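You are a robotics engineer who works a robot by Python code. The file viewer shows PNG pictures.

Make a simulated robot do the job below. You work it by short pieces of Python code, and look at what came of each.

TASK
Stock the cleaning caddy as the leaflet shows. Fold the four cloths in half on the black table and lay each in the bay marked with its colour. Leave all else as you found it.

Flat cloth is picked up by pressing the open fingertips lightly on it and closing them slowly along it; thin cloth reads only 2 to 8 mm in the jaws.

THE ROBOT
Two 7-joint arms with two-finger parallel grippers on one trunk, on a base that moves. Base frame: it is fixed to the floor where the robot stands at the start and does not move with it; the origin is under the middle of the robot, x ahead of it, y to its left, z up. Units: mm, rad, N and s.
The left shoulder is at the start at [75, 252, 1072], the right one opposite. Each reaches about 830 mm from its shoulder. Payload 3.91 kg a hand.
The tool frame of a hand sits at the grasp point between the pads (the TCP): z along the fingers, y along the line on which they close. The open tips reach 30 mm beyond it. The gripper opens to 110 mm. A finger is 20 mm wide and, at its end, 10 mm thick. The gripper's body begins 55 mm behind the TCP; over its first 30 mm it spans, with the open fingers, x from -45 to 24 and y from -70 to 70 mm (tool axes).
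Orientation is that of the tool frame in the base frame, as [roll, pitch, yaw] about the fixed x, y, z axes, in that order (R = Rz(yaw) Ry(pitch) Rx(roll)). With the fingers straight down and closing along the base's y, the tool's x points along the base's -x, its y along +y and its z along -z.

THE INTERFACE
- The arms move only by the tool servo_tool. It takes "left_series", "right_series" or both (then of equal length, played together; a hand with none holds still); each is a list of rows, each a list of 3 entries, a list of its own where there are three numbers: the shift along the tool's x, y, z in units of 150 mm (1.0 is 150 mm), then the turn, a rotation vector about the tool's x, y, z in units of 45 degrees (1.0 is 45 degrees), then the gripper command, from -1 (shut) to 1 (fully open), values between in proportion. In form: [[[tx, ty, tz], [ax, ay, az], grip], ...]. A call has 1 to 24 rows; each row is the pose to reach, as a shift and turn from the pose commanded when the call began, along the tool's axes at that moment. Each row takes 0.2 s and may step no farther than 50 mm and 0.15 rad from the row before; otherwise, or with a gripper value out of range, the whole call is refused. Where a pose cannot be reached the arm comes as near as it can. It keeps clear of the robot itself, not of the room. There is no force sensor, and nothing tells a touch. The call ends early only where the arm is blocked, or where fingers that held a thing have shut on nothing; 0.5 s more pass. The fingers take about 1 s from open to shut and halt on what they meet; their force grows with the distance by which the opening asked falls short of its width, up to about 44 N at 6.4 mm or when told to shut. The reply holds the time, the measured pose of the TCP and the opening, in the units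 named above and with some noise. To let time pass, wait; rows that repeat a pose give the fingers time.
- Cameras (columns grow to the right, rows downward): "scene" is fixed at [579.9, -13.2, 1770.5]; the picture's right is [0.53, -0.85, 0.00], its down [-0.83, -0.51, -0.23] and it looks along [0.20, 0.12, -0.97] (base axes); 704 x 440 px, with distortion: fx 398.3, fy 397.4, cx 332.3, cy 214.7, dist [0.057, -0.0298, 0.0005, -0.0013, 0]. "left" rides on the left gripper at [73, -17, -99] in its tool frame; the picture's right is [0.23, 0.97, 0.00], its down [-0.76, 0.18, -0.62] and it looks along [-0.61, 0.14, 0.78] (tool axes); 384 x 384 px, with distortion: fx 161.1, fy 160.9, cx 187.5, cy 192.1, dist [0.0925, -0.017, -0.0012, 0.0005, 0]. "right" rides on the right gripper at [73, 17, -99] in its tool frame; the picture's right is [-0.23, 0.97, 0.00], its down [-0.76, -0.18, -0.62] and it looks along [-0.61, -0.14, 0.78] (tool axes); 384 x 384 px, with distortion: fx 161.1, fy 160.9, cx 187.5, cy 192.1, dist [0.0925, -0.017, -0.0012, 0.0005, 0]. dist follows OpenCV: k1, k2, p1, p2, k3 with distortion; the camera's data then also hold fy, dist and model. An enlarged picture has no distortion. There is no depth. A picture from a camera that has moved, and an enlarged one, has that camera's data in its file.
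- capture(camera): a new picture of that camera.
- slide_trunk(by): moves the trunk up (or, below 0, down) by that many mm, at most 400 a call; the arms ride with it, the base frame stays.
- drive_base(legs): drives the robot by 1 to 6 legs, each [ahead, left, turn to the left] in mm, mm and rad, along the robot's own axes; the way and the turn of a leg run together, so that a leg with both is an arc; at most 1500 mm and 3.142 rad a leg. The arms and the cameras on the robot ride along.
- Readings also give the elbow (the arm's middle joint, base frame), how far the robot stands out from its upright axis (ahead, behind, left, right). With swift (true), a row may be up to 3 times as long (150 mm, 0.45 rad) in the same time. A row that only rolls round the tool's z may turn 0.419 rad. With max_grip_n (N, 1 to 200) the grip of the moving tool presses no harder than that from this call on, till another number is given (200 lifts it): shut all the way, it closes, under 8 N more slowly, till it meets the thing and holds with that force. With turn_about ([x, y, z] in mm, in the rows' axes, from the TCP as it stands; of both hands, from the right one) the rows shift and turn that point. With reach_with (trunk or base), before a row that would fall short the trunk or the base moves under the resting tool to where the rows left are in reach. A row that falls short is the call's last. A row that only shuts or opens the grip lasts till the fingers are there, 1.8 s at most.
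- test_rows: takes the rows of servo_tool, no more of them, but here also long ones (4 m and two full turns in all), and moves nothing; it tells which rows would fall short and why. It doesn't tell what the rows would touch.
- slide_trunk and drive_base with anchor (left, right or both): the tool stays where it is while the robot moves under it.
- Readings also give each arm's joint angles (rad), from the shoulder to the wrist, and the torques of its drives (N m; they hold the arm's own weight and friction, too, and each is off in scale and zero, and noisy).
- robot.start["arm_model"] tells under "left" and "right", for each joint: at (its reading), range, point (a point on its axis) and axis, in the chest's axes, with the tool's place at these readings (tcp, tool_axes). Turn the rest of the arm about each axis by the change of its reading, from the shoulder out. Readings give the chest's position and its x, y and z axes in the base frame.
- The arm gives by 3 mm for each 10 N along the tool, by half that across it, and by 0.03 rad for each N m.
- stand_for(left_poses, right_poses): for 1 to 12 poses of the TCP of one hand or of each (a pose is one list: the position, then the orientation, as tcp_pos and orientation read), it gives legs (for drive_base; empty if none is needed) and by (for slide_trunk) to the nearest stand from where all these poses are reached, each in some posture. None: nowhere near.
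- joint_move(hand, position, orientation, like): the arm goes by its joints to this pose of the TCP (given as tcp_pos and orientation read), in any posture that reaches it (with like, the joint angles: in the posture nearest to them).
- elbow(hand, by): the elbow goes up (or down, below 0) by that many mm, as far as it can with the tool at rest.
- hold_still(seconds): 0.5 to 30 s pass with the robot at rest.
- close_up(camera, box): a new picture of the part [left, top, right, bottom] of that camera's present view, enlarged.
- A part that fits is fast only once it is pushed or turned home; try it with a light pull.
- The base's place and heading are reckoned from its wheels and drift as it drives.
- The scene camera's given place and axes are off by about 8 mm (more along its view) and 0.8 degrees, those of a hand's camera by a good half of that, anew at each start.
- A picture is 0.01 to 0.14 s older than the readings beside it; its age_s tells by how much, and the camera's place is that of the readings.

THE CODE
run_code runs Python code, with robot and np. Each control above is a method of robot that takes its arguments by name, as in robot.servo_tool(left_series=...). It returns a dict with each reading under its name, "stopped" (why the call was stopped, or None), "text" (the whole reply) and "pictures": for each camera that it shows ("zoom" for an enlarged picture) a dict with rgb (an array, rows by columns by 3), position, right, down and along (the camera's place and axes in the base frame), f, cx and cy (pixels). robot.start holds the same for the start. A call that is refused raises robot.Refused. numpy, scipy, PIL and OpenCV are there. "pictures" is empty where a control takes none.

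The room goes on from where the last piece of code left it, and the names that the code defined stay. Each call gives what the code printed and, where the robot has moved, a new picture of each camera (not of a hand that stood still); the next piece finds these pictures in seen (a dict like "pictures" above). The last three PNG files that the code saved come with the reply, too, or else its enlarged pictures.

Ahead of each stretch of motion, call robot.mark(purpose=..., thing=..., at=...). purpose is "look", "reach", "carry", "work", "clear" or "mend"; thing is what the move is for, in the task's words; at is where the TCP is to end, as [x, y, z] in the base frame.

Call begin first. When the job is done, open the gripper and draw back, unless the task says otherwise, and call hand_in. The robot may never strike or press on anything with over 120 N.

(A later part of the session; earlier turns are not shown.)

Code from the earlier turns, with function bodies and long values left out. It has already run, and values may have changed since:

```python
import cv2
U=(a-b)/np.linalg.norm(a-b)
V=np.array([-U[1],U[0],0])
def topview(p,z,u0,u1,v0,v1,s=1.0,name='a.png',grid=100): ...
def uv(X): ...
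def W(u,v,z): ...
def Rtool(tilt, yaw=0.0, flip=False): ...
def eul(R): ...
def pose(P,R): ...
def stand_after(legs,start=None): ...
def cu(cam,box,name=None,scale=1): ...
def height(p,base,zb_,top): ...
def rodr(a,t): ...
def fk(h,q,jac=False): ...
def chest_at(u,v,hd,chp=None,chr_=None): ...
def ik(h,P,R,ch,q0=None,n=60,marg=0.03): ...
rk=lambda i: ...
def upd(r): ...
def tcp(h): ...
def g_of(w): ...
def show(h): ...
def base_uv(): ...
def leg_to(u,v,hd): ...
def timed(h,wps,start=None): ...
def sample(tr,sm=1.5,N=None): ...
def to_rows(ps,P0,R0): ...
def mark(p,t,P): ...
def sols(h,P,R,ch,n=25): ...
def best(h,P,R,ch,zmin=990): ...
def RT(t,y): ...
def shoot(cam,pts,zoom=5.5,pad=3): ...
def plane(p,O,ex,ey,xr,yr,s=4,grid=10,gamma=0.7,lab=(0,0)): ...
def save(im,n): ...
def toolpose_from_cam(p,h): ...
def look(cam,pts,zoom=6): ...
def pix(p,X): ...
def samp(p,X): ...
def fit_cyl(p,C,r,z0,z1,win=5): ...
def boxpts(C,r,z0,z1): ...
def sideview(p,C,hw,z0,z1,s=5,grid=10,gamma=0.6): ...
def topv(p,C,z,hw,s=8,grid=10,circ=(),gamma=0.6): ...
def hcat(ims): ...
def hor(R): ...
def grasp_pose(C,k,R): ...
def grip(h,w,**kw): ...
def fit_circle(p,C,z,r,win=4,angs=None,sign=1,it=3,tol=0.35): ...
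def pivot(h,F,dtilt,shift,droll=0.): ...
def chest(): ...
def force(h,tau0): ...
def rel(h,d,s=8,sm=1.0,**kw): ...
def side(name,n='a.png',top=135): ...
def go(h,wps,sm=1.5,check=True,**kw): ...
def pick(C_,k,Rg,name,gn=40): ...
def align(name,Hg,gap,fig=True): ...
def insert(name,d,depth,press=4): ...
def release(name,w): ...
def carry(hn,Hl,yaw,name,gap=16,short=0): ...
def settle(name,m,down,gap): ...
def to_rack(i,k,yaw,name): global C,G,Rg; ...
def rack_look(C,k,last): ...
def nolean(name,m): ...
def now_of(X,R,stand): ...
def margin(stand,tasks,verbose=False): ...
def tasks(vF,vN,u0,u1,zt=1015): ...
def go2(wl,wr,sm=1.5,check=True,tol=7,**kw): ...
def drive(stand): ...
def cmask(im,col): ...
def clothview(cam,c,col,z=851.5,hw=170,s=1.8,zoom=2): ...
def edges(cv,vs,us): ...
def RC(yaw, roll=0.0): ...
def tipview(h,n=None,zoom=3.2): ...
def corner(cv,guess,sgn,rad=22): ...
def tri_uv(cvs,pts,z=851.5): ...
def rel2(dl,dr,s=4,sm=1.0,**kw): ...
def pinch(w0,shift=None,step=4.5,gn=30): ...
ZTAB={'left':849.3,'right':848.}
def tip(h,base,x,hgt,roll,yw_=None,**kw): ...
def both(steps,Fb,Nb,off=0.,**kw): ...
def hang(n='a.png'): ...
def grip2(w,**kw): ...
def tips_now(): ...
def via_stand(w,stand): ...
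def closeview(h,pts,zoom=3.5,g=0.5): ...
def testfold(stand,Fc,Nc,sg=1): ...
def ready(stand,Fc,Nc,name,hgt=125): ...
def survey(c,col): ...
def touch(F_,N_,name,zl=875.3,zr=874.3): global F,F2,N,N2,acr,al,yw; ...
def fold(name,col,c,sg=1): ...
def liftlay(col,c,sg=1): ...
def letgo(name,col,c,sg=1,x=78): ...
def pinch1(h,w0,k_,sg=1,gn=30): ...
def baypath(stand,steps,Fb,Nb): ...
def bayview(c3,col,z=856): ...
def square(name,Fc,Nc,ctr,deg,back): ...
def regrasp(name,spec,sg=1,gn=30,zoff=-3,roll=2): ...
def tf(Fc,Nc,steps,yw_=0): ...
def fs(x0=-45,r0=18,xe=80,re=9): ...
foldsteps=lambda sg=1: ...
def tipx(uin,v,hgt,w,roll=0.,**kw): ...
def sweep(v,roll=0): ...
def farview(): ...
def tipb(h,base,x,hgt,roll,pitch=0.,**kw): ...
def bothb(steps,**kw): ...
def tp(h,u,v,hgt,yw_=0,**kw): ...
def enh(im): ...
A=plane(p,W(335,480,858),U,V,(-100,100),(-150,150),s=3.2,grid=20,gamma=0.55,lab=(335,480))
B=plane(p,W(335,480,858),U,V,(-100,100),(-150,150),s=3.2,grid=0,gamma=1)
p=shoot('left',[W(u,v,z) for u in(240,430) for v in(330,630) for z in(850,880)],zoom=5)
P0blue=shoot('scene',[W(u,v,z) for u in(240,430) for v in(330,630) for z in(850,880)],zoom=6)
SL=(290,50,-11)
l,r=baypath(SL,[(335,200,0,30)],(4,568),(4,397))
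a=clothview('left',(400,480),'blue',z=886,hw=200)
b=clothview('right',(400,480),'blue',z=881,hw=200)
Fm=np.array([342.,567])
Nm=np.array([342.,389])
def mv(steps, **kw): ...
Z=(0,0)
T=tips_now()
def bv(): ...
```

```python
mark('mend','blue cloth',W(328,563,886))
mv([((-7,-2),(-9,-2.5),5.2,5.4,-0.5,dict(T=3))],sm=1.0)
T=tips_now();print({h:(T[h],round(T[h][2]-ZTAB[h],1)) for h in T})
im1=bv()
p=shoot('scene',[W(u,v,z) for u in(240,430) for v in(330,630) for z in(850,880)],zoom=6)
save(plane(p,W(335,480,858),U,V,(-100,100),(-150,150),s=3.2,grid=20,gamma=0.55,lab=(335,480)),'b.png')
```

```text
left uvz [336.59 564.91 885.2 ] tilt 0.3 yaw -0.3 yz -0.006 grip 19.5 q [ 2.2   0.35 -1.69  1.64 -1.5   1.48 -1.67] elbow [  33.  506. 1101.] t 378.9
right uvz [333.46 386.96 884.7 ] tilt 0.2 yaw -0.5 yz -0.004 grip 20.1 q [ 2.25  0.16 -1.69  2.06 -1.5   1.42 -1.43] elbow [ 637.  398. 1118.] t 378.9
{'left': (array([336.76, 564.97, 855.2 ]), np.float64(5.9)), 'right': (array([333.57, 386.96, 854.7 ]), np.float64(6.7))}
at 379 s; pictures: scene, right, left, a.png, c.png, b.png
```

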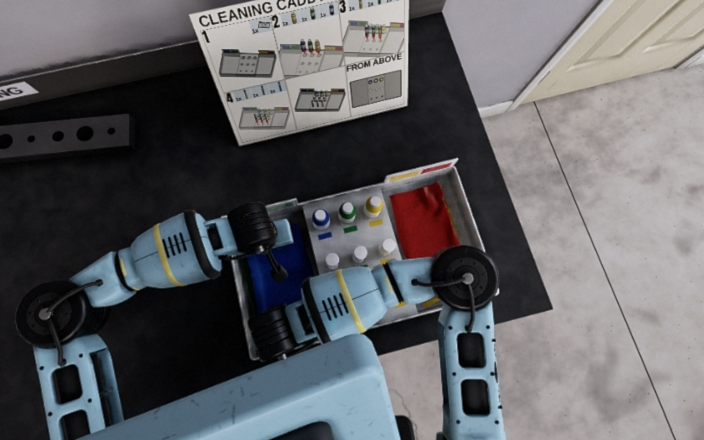

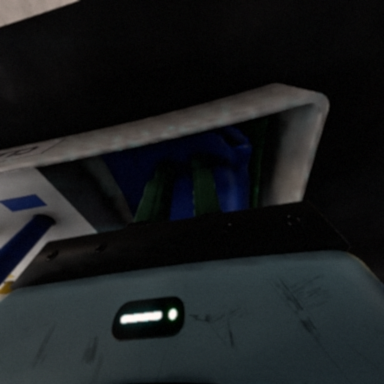

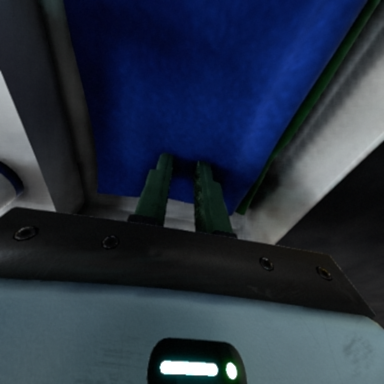

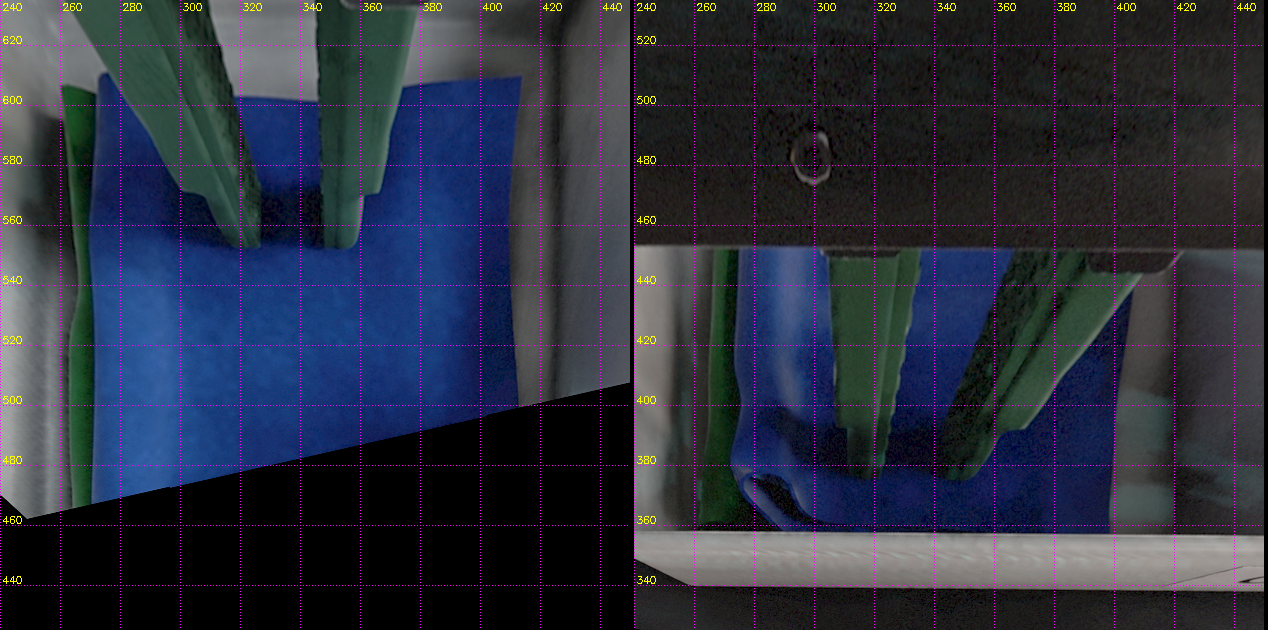

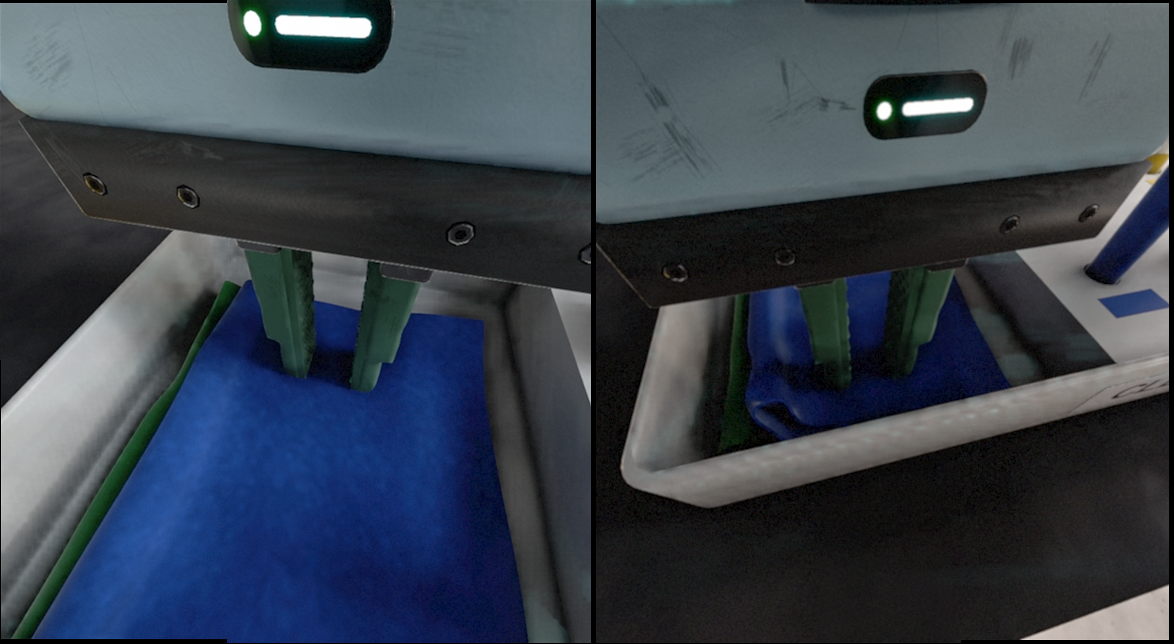

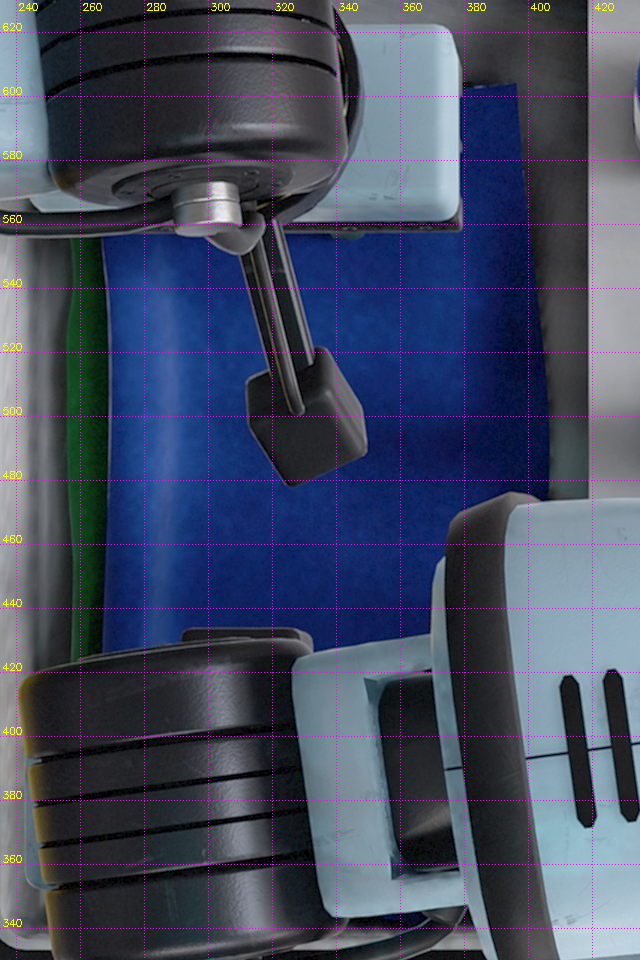

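```python
mark('mend','blue cloth',W(343,572,890))
mv([((1,5),(1,5),5.2,5.4,0,dict(T=3)),((1,5),(1,5),5.2,5.4,0,dict(T=0.8)),((0,5),(0,5),10,10,0,dict(T=1.5))],sm=1.0)
T=tips_now();print({h:(T[h],round(T[h][2]-ZTAB[h],1)) for h in T})
im2=bv()
def sv(n='b.png'):
    p=shoot('scene',[W(u,v,z) for u in(240,430) for v in(330,630) for z in(850,880)],zoom=6)
    im=plane(p,W(335,480,858),U,V,(-100,100),(-150,150),s=3.2,grid=20,gamma=0.55,lab=(335,480));save(im,n);return p
ps2=sv()
```

```text
left uvz [340.63 571.97 886.6 ] tilt 0.3 yaw 0.2 yz 0.006 grip 19.5 q [ 2.2   0.33 -1.68  1.6  -1.5   1.49 -1.69] elbow [  41.  506. 1102.] t 380.7
right uvz [341.32 394.08 885.2 ] tilt 0.2 yaw 0.1 yz 0.002 grip 20.1 q [ 2.24  0.19 -1.69  2.06 -1.5   1.43 -1.48] elbow [ 648.  395. 1117.] t 380.7
{'left': (array([340.46, 572.03, 856.6 ]), np.float64(7.3)), 'right': (array([341.27, 393.99, 855.2 ]), np.float64(7.2))}
at 381 s; pictures: scene, right, left, a.png, c.png, b.png
```

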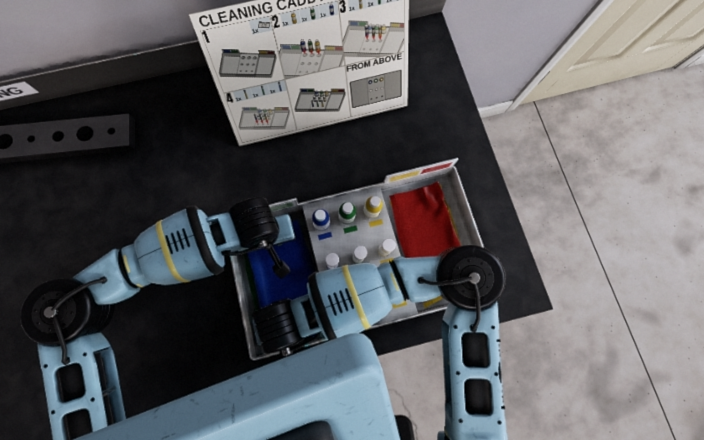

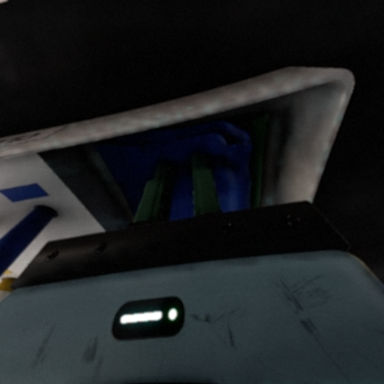

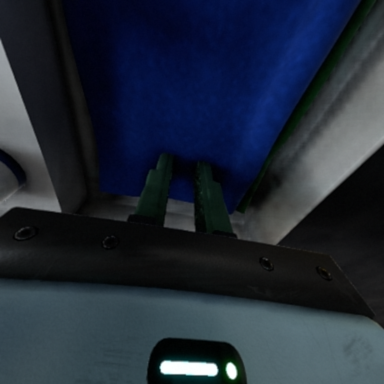

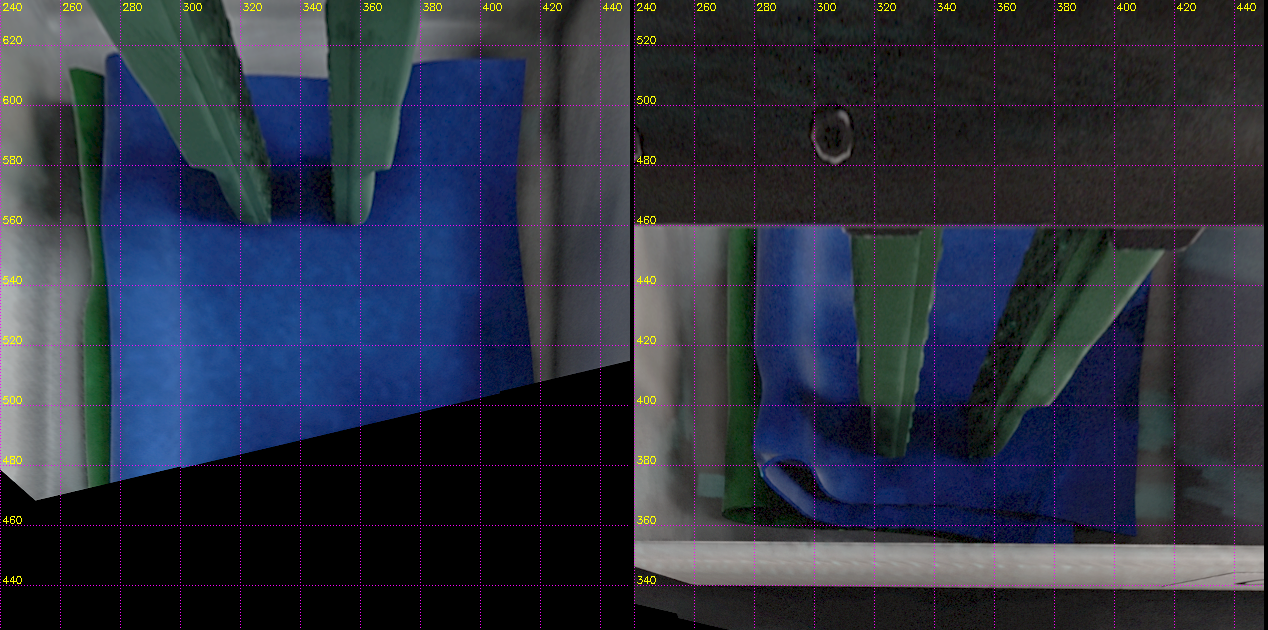

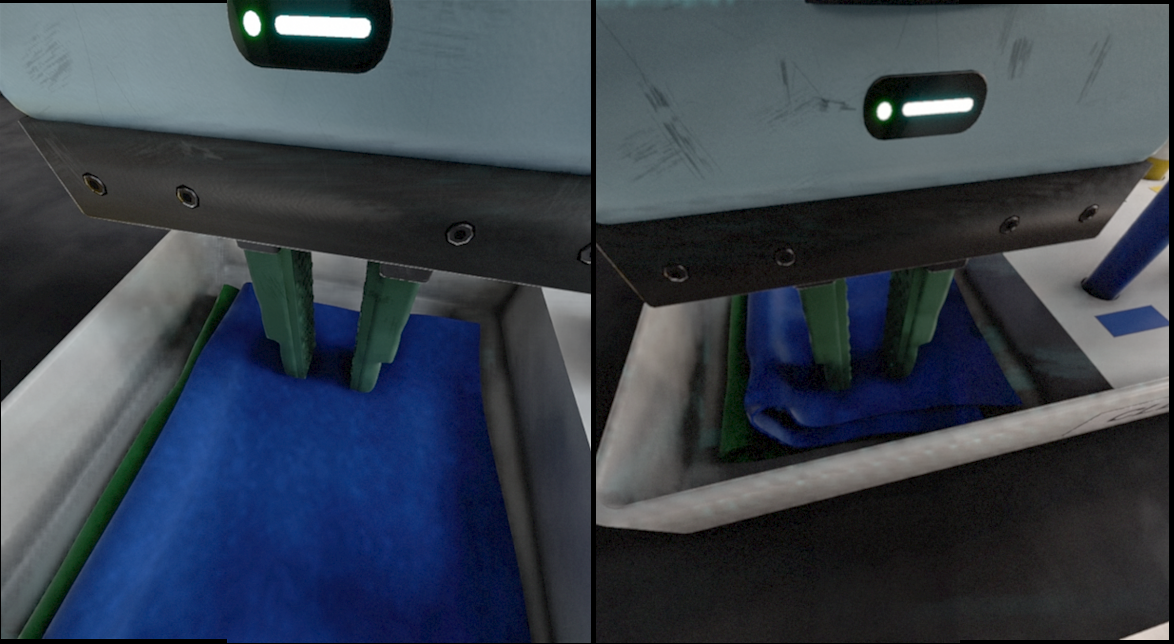

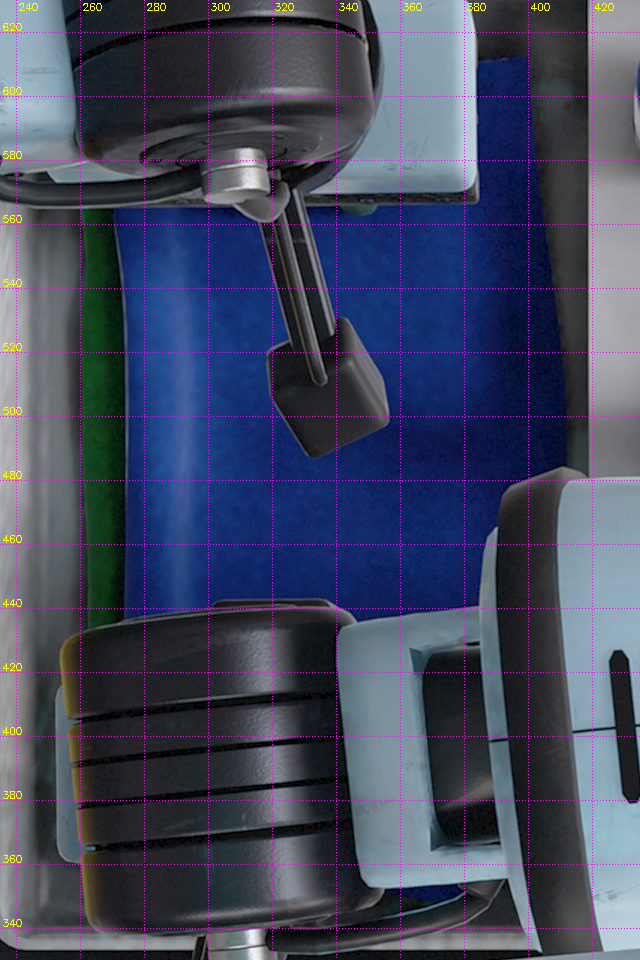

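```python
mark('mend','blue cloth',W(333,570,889))
mv([((-1.5,5),(-0.7,5),9.6,9.6,0,dict(T=1.2)),((-9,3),(-9.5,2),9.6,9.6,0,dict(T=3))],sm=0.8)
T=tips_now();print({h:(T[h],round(T[h][2]-ZTAB[h],1)) for h in T})
im3=bv();ps3=sv()
```

```text
left uvz [333.38 570.29 889.6 ] tilt 0.2 yaw -0.2 yz 0.000 grip 19.5 q [ 2.2   0.36 -1.68  1.62 -1.49  1.49 -1.69] elbow [  33.  505. 1103.] t 382.0
right uvz [332.41 390.66 887.3 ] tilt 0.3 yaw 0.1 yz -0.002 grip 20.1 q [ 2.25  0.16 -1.68  2.06 -1.5   1.43 -1.45] elbow [ 638.  397. 1119.] t 382.0
{'left': (array([333.36, 570.2 , 859.6 ]), np.float64(10.3)), 'right': (array([332.45, 390.81, 857.3 ]), np.float64(9.3))}
at 382 s; pictures: scene, right, left, a.png, c.png, b.png
```

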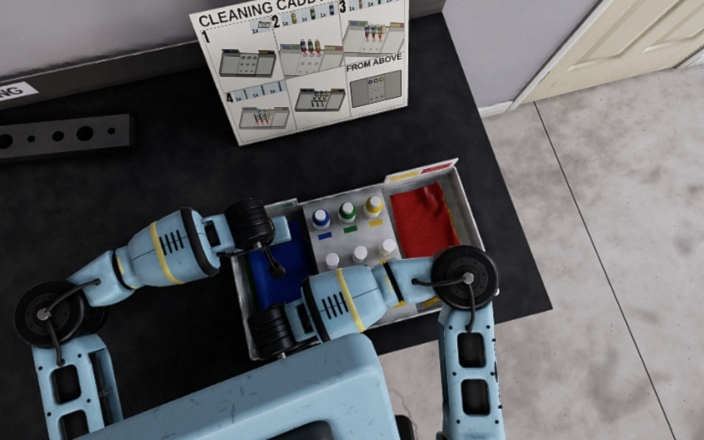

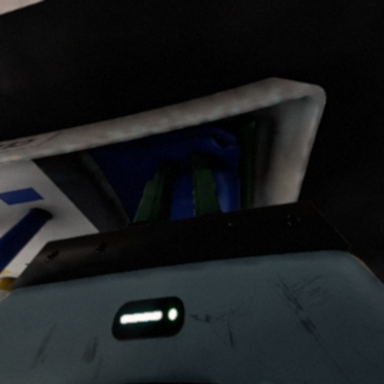

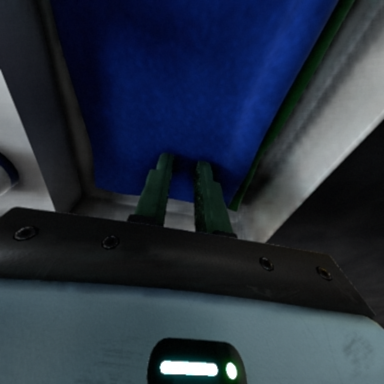

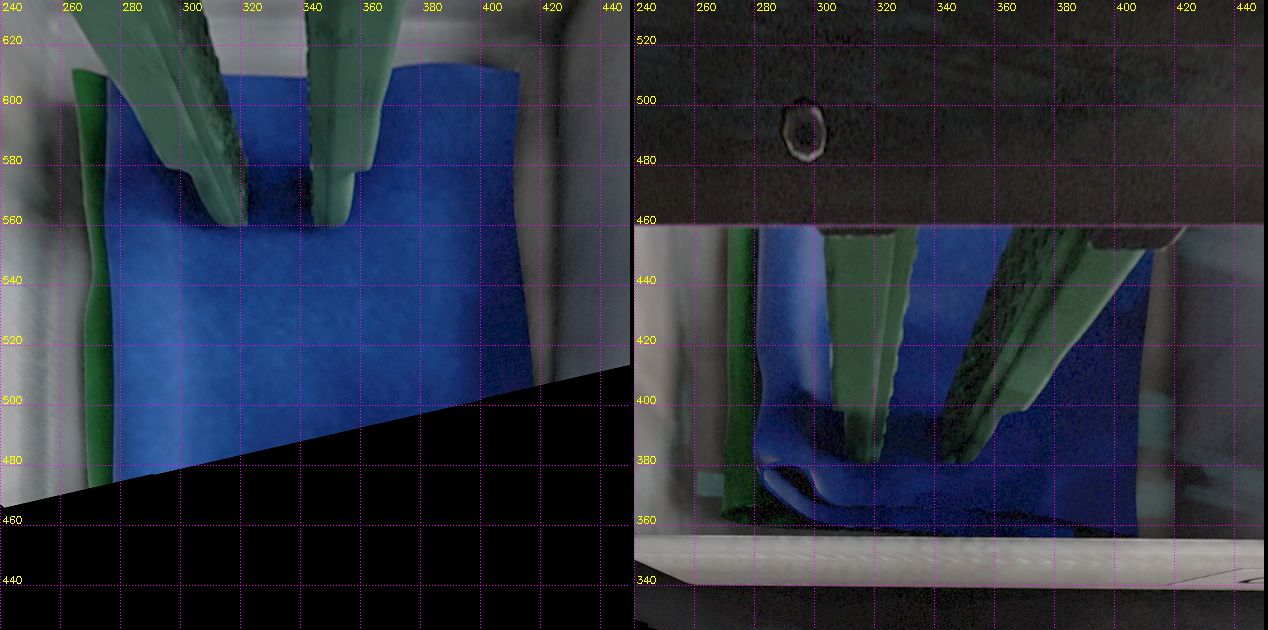

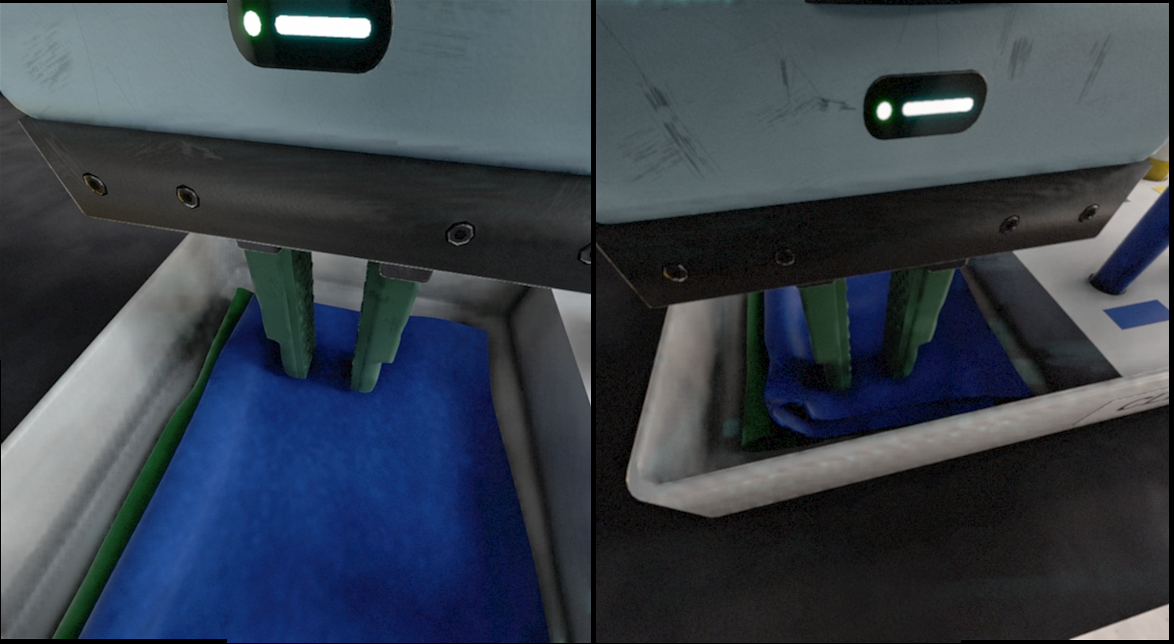

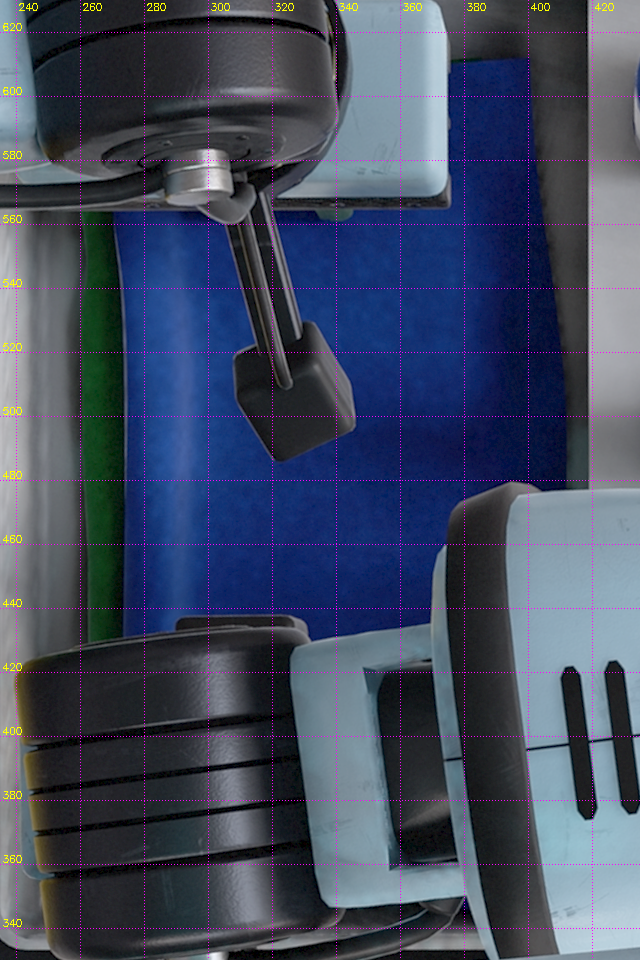

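```python
mark('mend','blue cloth',W(311,568,889))
mv([((-30,1),(-31,0),9.8,9.6,0,dict(T=5))],sm=0.8)
T=tips_now();print({h:(T[h],round(T[h][2]-ZTAB[h],1)) for h in T})
im4=bv();ps4=sv()
```

```text
left uvz [311.9  567.98 889.5 ] tilt 0.2 yaw -0.2 yz 0.000 grip 19.5 q [ 2.2   0.42 -1.68  1.69 -1.5   1.49 -1.69] elbow [  12.  503. 1102.] t 383.5
right uvz [310.8  389.07 887.8 ] tilt 0.3 yaw 0.1 yz -0.002 grip 20.1 q [ 2.25  0.09 -1.68  2.01 -1.5   1.44 -1.43] elbow [ 616.  402. 1118.] t 383.5
{'left': (array([311.89, 567.89, 859.5 ]), np.float64(10.2)), 'right': (array([310.85, 389.22, 857.8 ]), np.float64(9.8))}
at 384 s; pictures: scene, right, left, a.png, c.png, b.png
```

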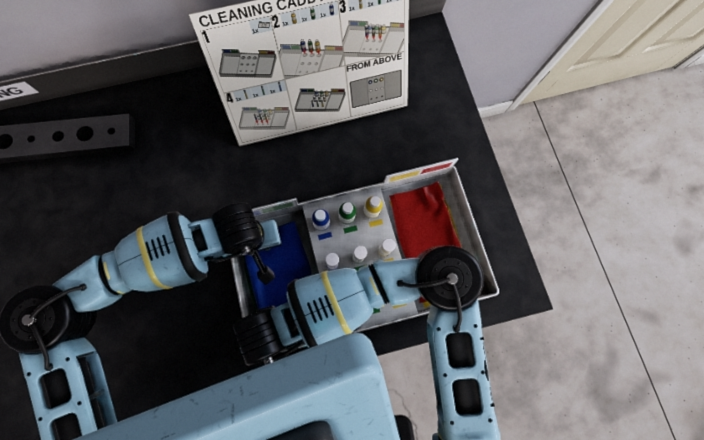

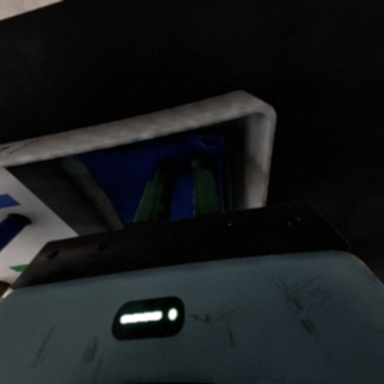

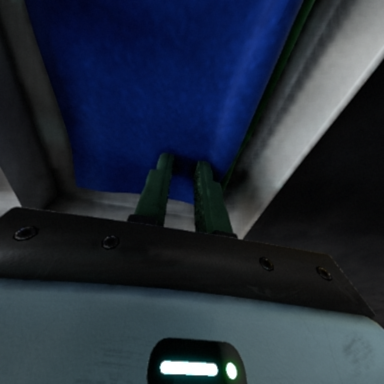

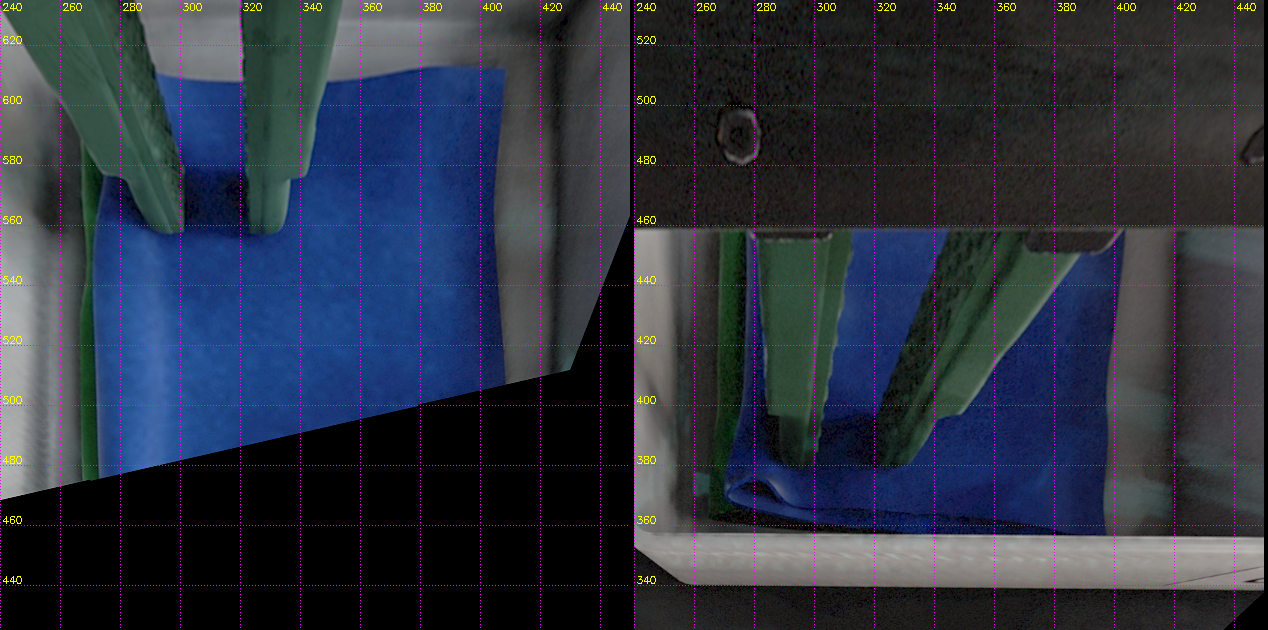

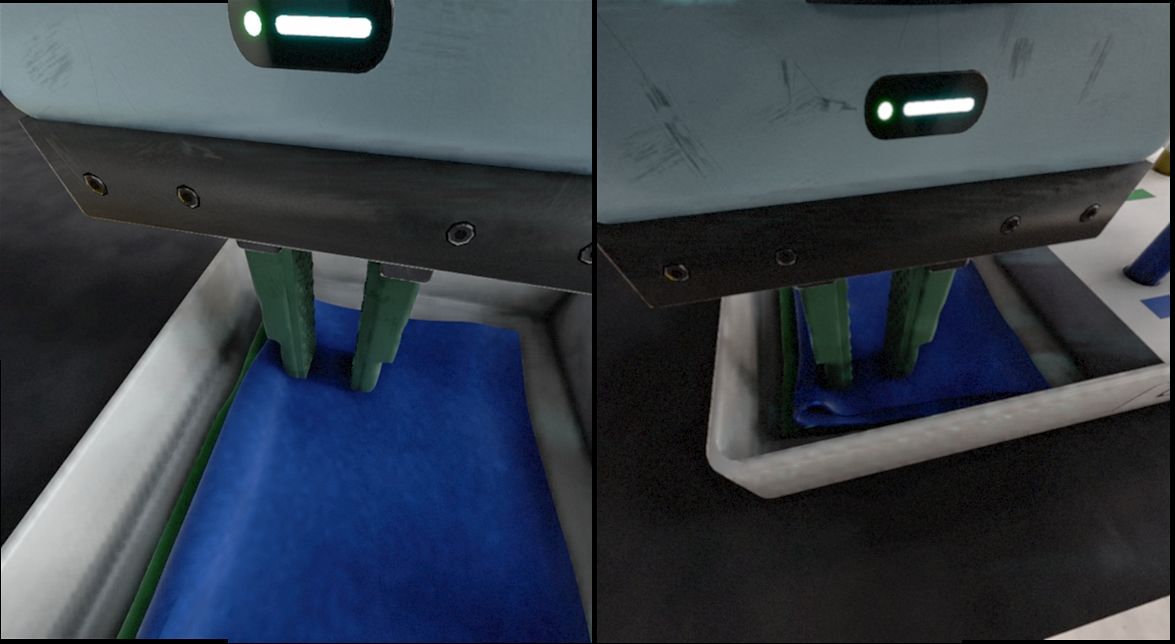

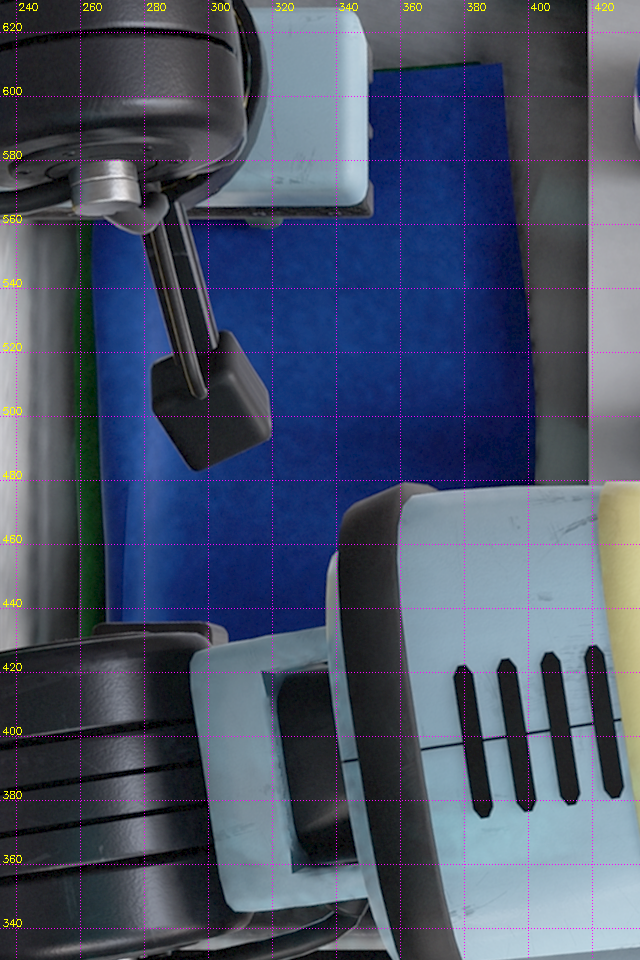

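```python
def nearzoom(n='a.png'):
    p=shoot('right',[W(u,v,z) for u in(260,420) for v in(345,400) for z in(850,870)],zoom=5)
    im=p['rgb'][::-1,::-1].astype(np.float32);im=cv2.GaussianBlur(im,(0,0),1.2)
    im=(255*np.clip(im/90.,0,1)**0.7).astype(np.uint8);print(im.shape);save(im,n)
    q=plane(p,W(340,375,857),U,V,(-85,85),(-35,35),s=7,grid=0,gamma=1).astype(np.float32);q=cv2.GaussianBlur(q,(0,0),1.5)
    q=(255*np.clip(q/70.,0,1)**0.8).astype(np.uint8)
    for u in range(260,425,10): cv2.line(q,(int((u-255)*7),0),(int((u-255)*7),12),(255,255,0),1);cv2.putText(q,str(u),(int((u-255)*7)+2,24),0,0.4,(255,255,0),1)
    for v in range(350,410,10): cv2.line(q,(0,int((410-v)*7)),(12,int((410-v)*7)),(255,255,0),1);cv2.putText(q,str(v),(14,int((410-v)*7)+4),0,0.4,(255,255,0),1)
    save(q,'b.png')
nearzoom()
```

```text
(566, 1088, 3)
at 384 s; pictures: a.png, b.png
```

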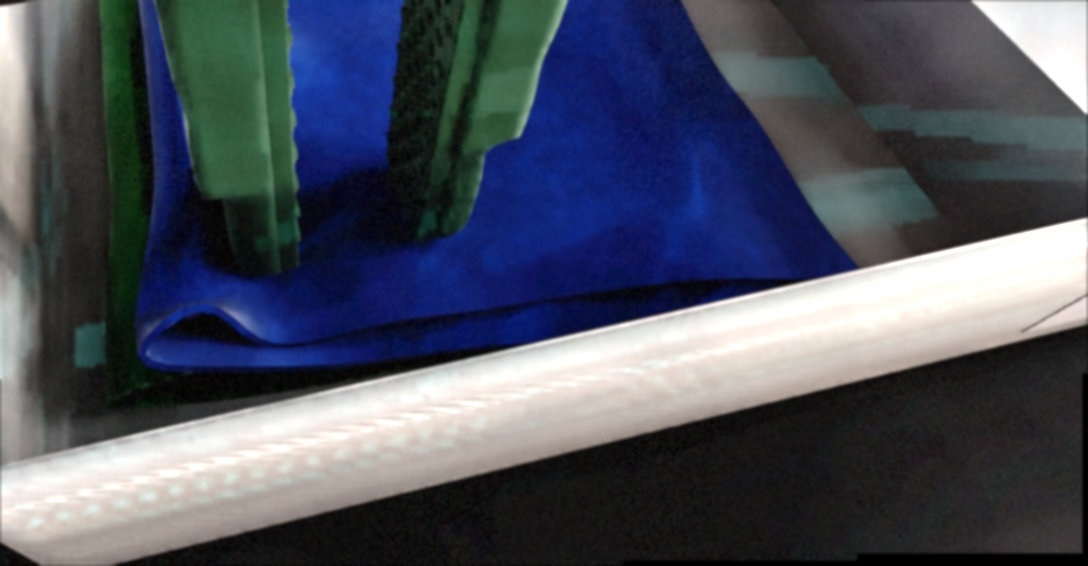

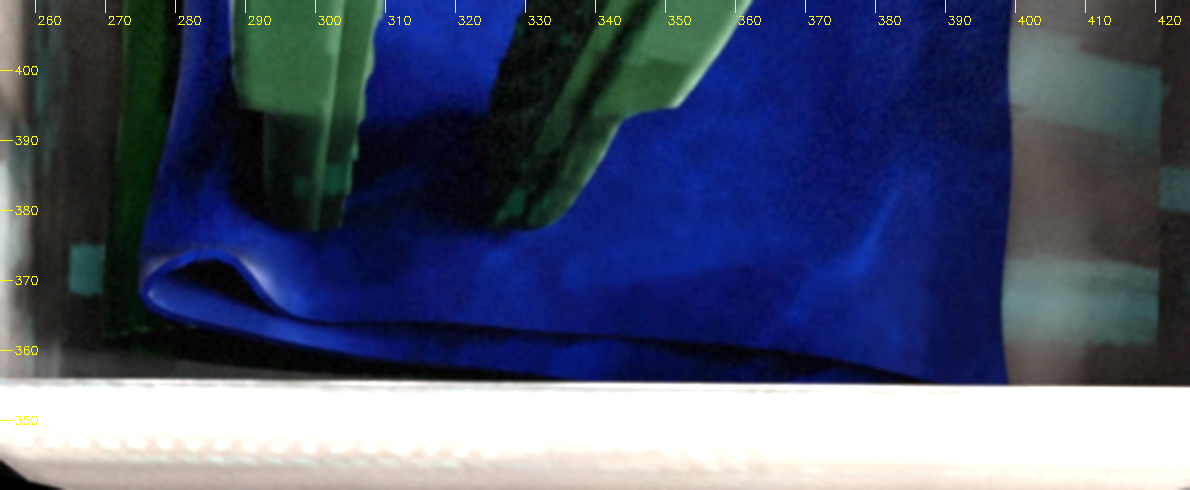

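```python
mark('mend','blue cloth',W(308,568,889))
mv([((-33,0.5),(-35.5,-1.5),10,9.8,0,dict(T=1.5)),((-33,0.5),(-35.5,-1.5),10,9.8,0,dict(T=0.6)),((-33,0.5),(-35.5,-1.5),30,30,0,dict(s=9))],sm=0.8)
mark('clear','blue cloth',W(325,560,1080))
mv([((-28,0),(-28,0),90,90,0,dict(s=25)),((-17,0),(-17,5),200,200,0,dict(s=35,w=110))],sm=1.2)
a=clothview('left',(345,520),'blue',z=861,hw=115,s=2.8,zoom=3);b=clothview('right',(345,440),'blue',z=858,hw=115,s=2.8,zoom=3)
save(hcat([(255*(x['im']/255.)**0.7).astype(np.uint8) for x in(a,b)]),'c.png')
nearzoom()
```

```text
left uvz [309.75 566.9  908.1 ] tilt 0.3 yaw 0.3 yz -0.002 grip 19.5 q [ 2.23  0.43 -1.66  1.7  -1.48  1.52 -1.68] elbow [   8.  502. 1111.] t 385.7
right uvz [306.75 387.95 907.8 ] tilt 0.2 yaw -0.4 yz 0.000 grip 20.1 q [ 2.27  0.08 -1.63  2.   -1.45  1.46 -1.42] elbow [ 614.  401. 1127.] t 385.7
left uvz [ 325.61  567.55 1080.3 ] tilt 0.1 yaw -0.1 yz -0.002 grip 110.0 q [ 2.49  0.33 -1.51  1.48 -1.23  1.78 -1.76] elbow [  37.  484. 1197.] t 387.5
right uvz [ 326.26  394.19 1078.3 ] tilt 0.2 yaw 0.5 yz 0.004 grip 110.0 q [ 2.52  0.14 -1.35  1.85 -1.11  1.71 -1.56] elbow [ 630.  372. 1213.] t 387.5
(378, 529, 3)
at 388 s; pictures: scene, right, left, c.png, a.png, b.png
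```

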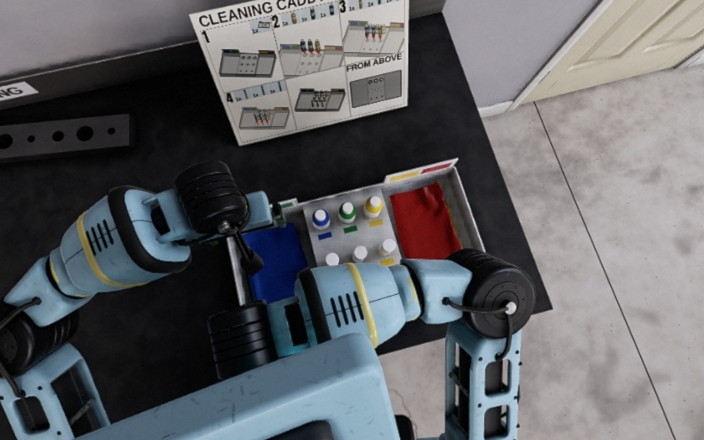

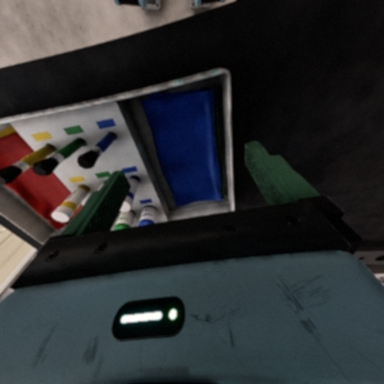

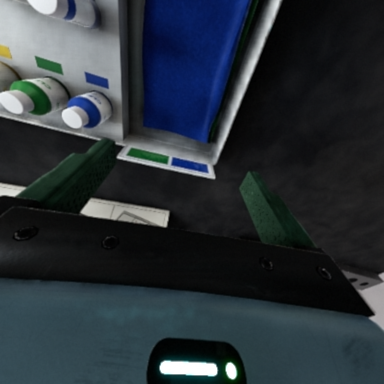

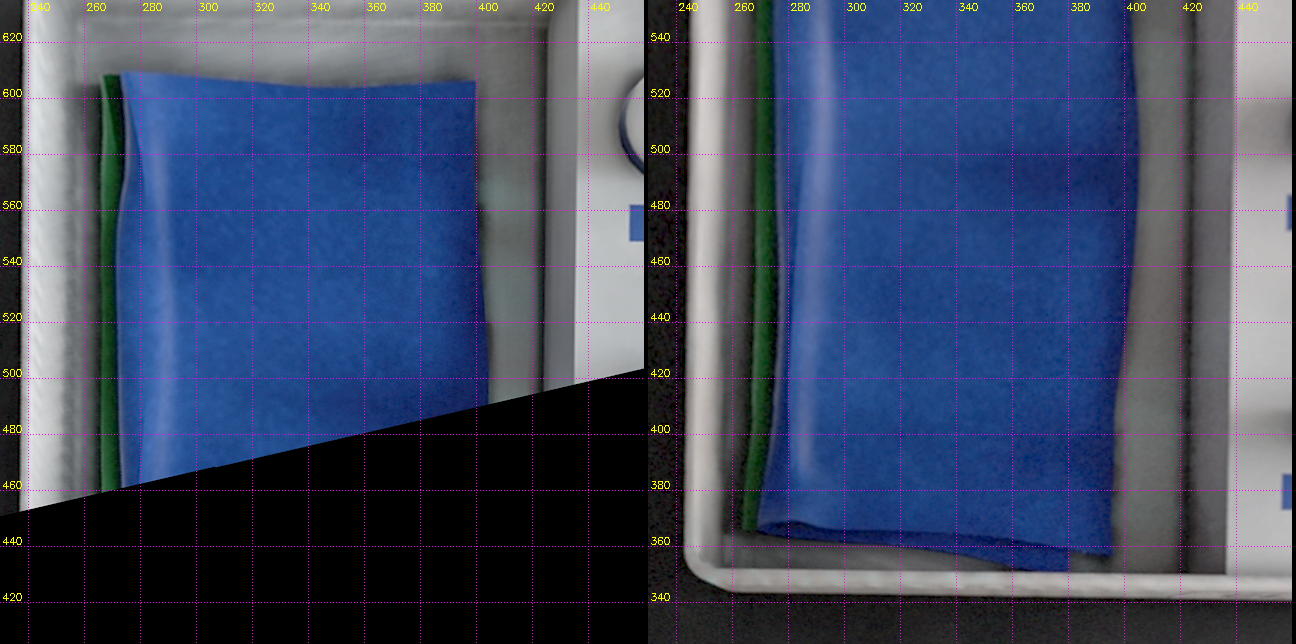

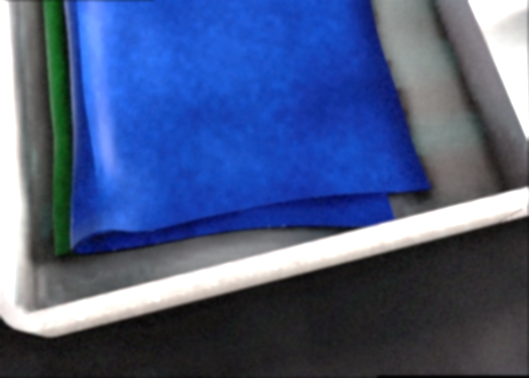

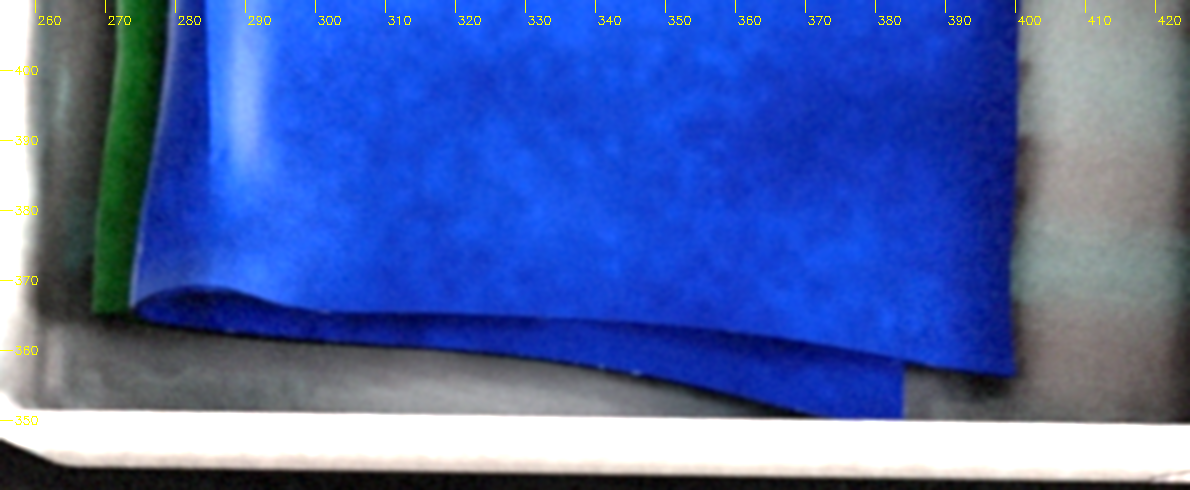

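```python
p=shoot('scene',[W(u,v,z) for u in(240,430) for v in(330,630) for z in(850,880)],zoom=6)
def pl(p,c,hw,hv,s): return plane(p,W(c[0],c[1],856),U,V,(-hw,hw),(-hv,hv),s=s,grid=10,gamma=0.5,lab=c)
save(np.vstack([pl(q,(330,590),85,35,6) for q in (P0blue,ps3,p)]),'a.png')
pL=shoot('left',[W(u,v,z) for u in(255,415) for v in(560,625) for z in(850,870)],zoom=6)
save((255*(pL['rgb'][::-1,::-1]/255.)**0.6).astype(np.uint8),'b.png')
```

```text
at 388 s; pictures: a.png, b.png
```

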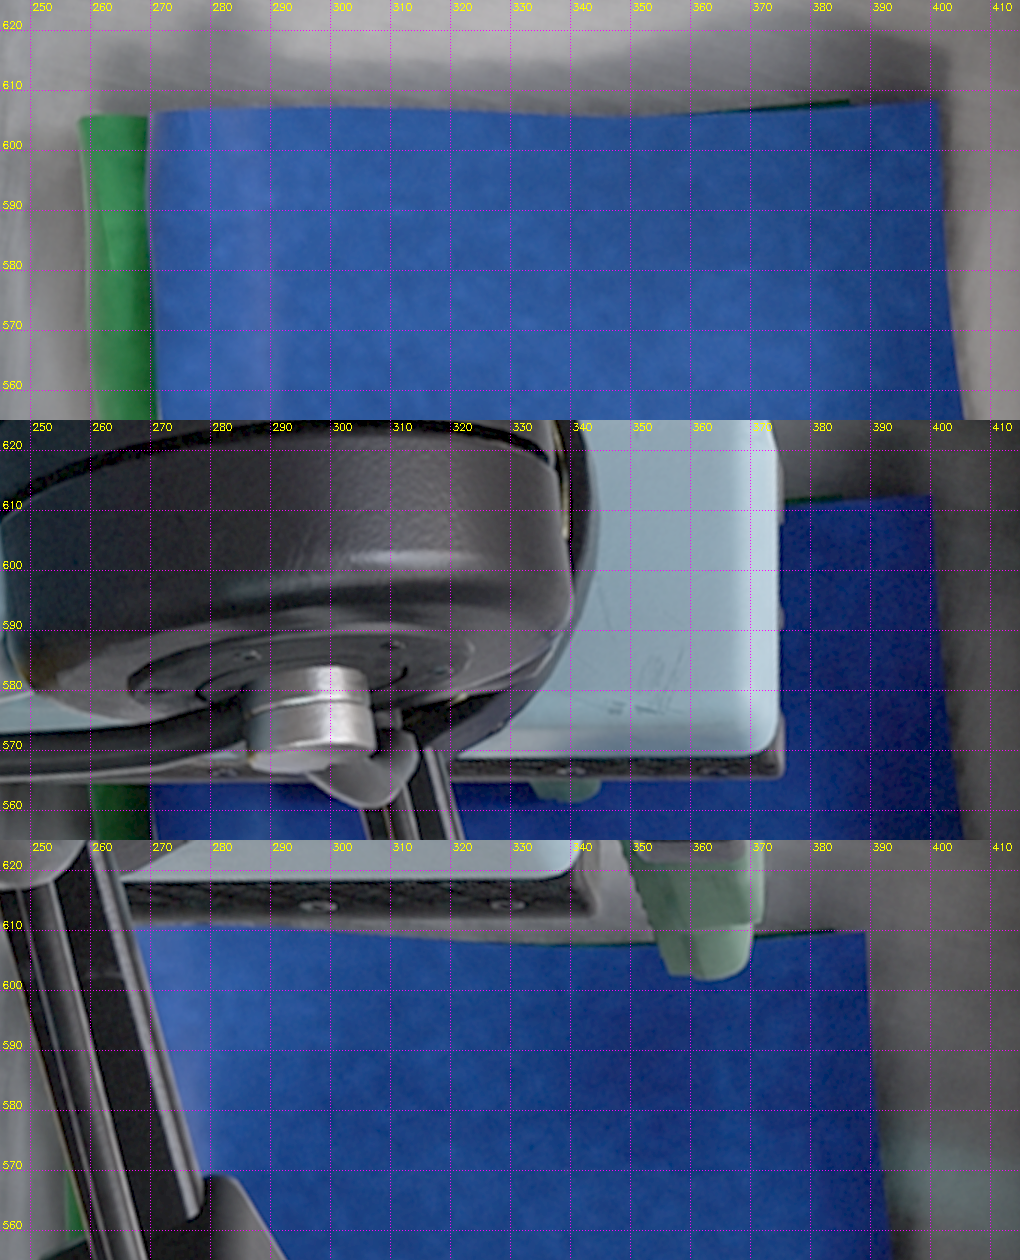

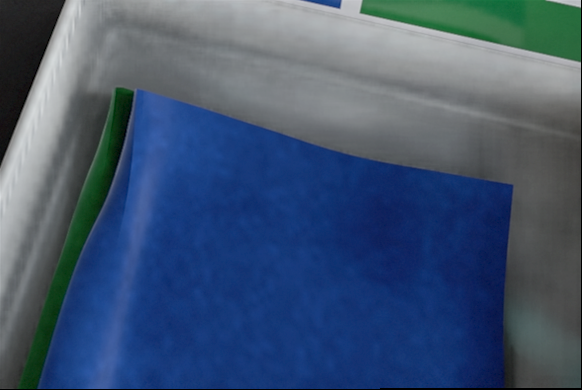

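```python
bu,bv_,bh=base_uv()
mark('clear','blue cloth',tcp('left')[0]+W(0,-320,0))
drive((bu,bv_-320,bh))
p=shoot('scene',[W(u,v,z) for u in(220,810) for v in(320,660) for z in(850,1000)],zoom=4)
save((255*(p['rgb']/255.)**0.8).astype(np.uint8),'a.png')
save(plane(p,W(515,490,858),U,V,(-310,310),(-190,190),s=2.2,grid=0,gamma=0.7),'b.png')
print(tips_now())
```

```text
base [ 294.5  -267.64  -11.49] None
left uvz [ 329.9   245.73 1079.6 ] tilt 0.1 yaw -0.4 yz -0.002 grip 110.0 q [ 2.49  0.33 -1.51  1.48 -1.23  1.78 -1.76] elbow [  41.  165. 1196.] t 390.0
right uvz [ 329.57   72.81 1078.2 ] tilt 0.2 yaw 0.1 yz 0.004 grip 110.0 q [ 2.52  0.14 -1.35  1.85 -1.11  1.71 -1.56] elbow [ 633.   49. 1213.] t 390.0
{'left': array([ 329.95,  245.72, 1049.6 ]), 'right': array([ 329.46,   72.87, 1048.2 ])}
at 390 s; pictures: scene, right, left, a.png, b.png
```

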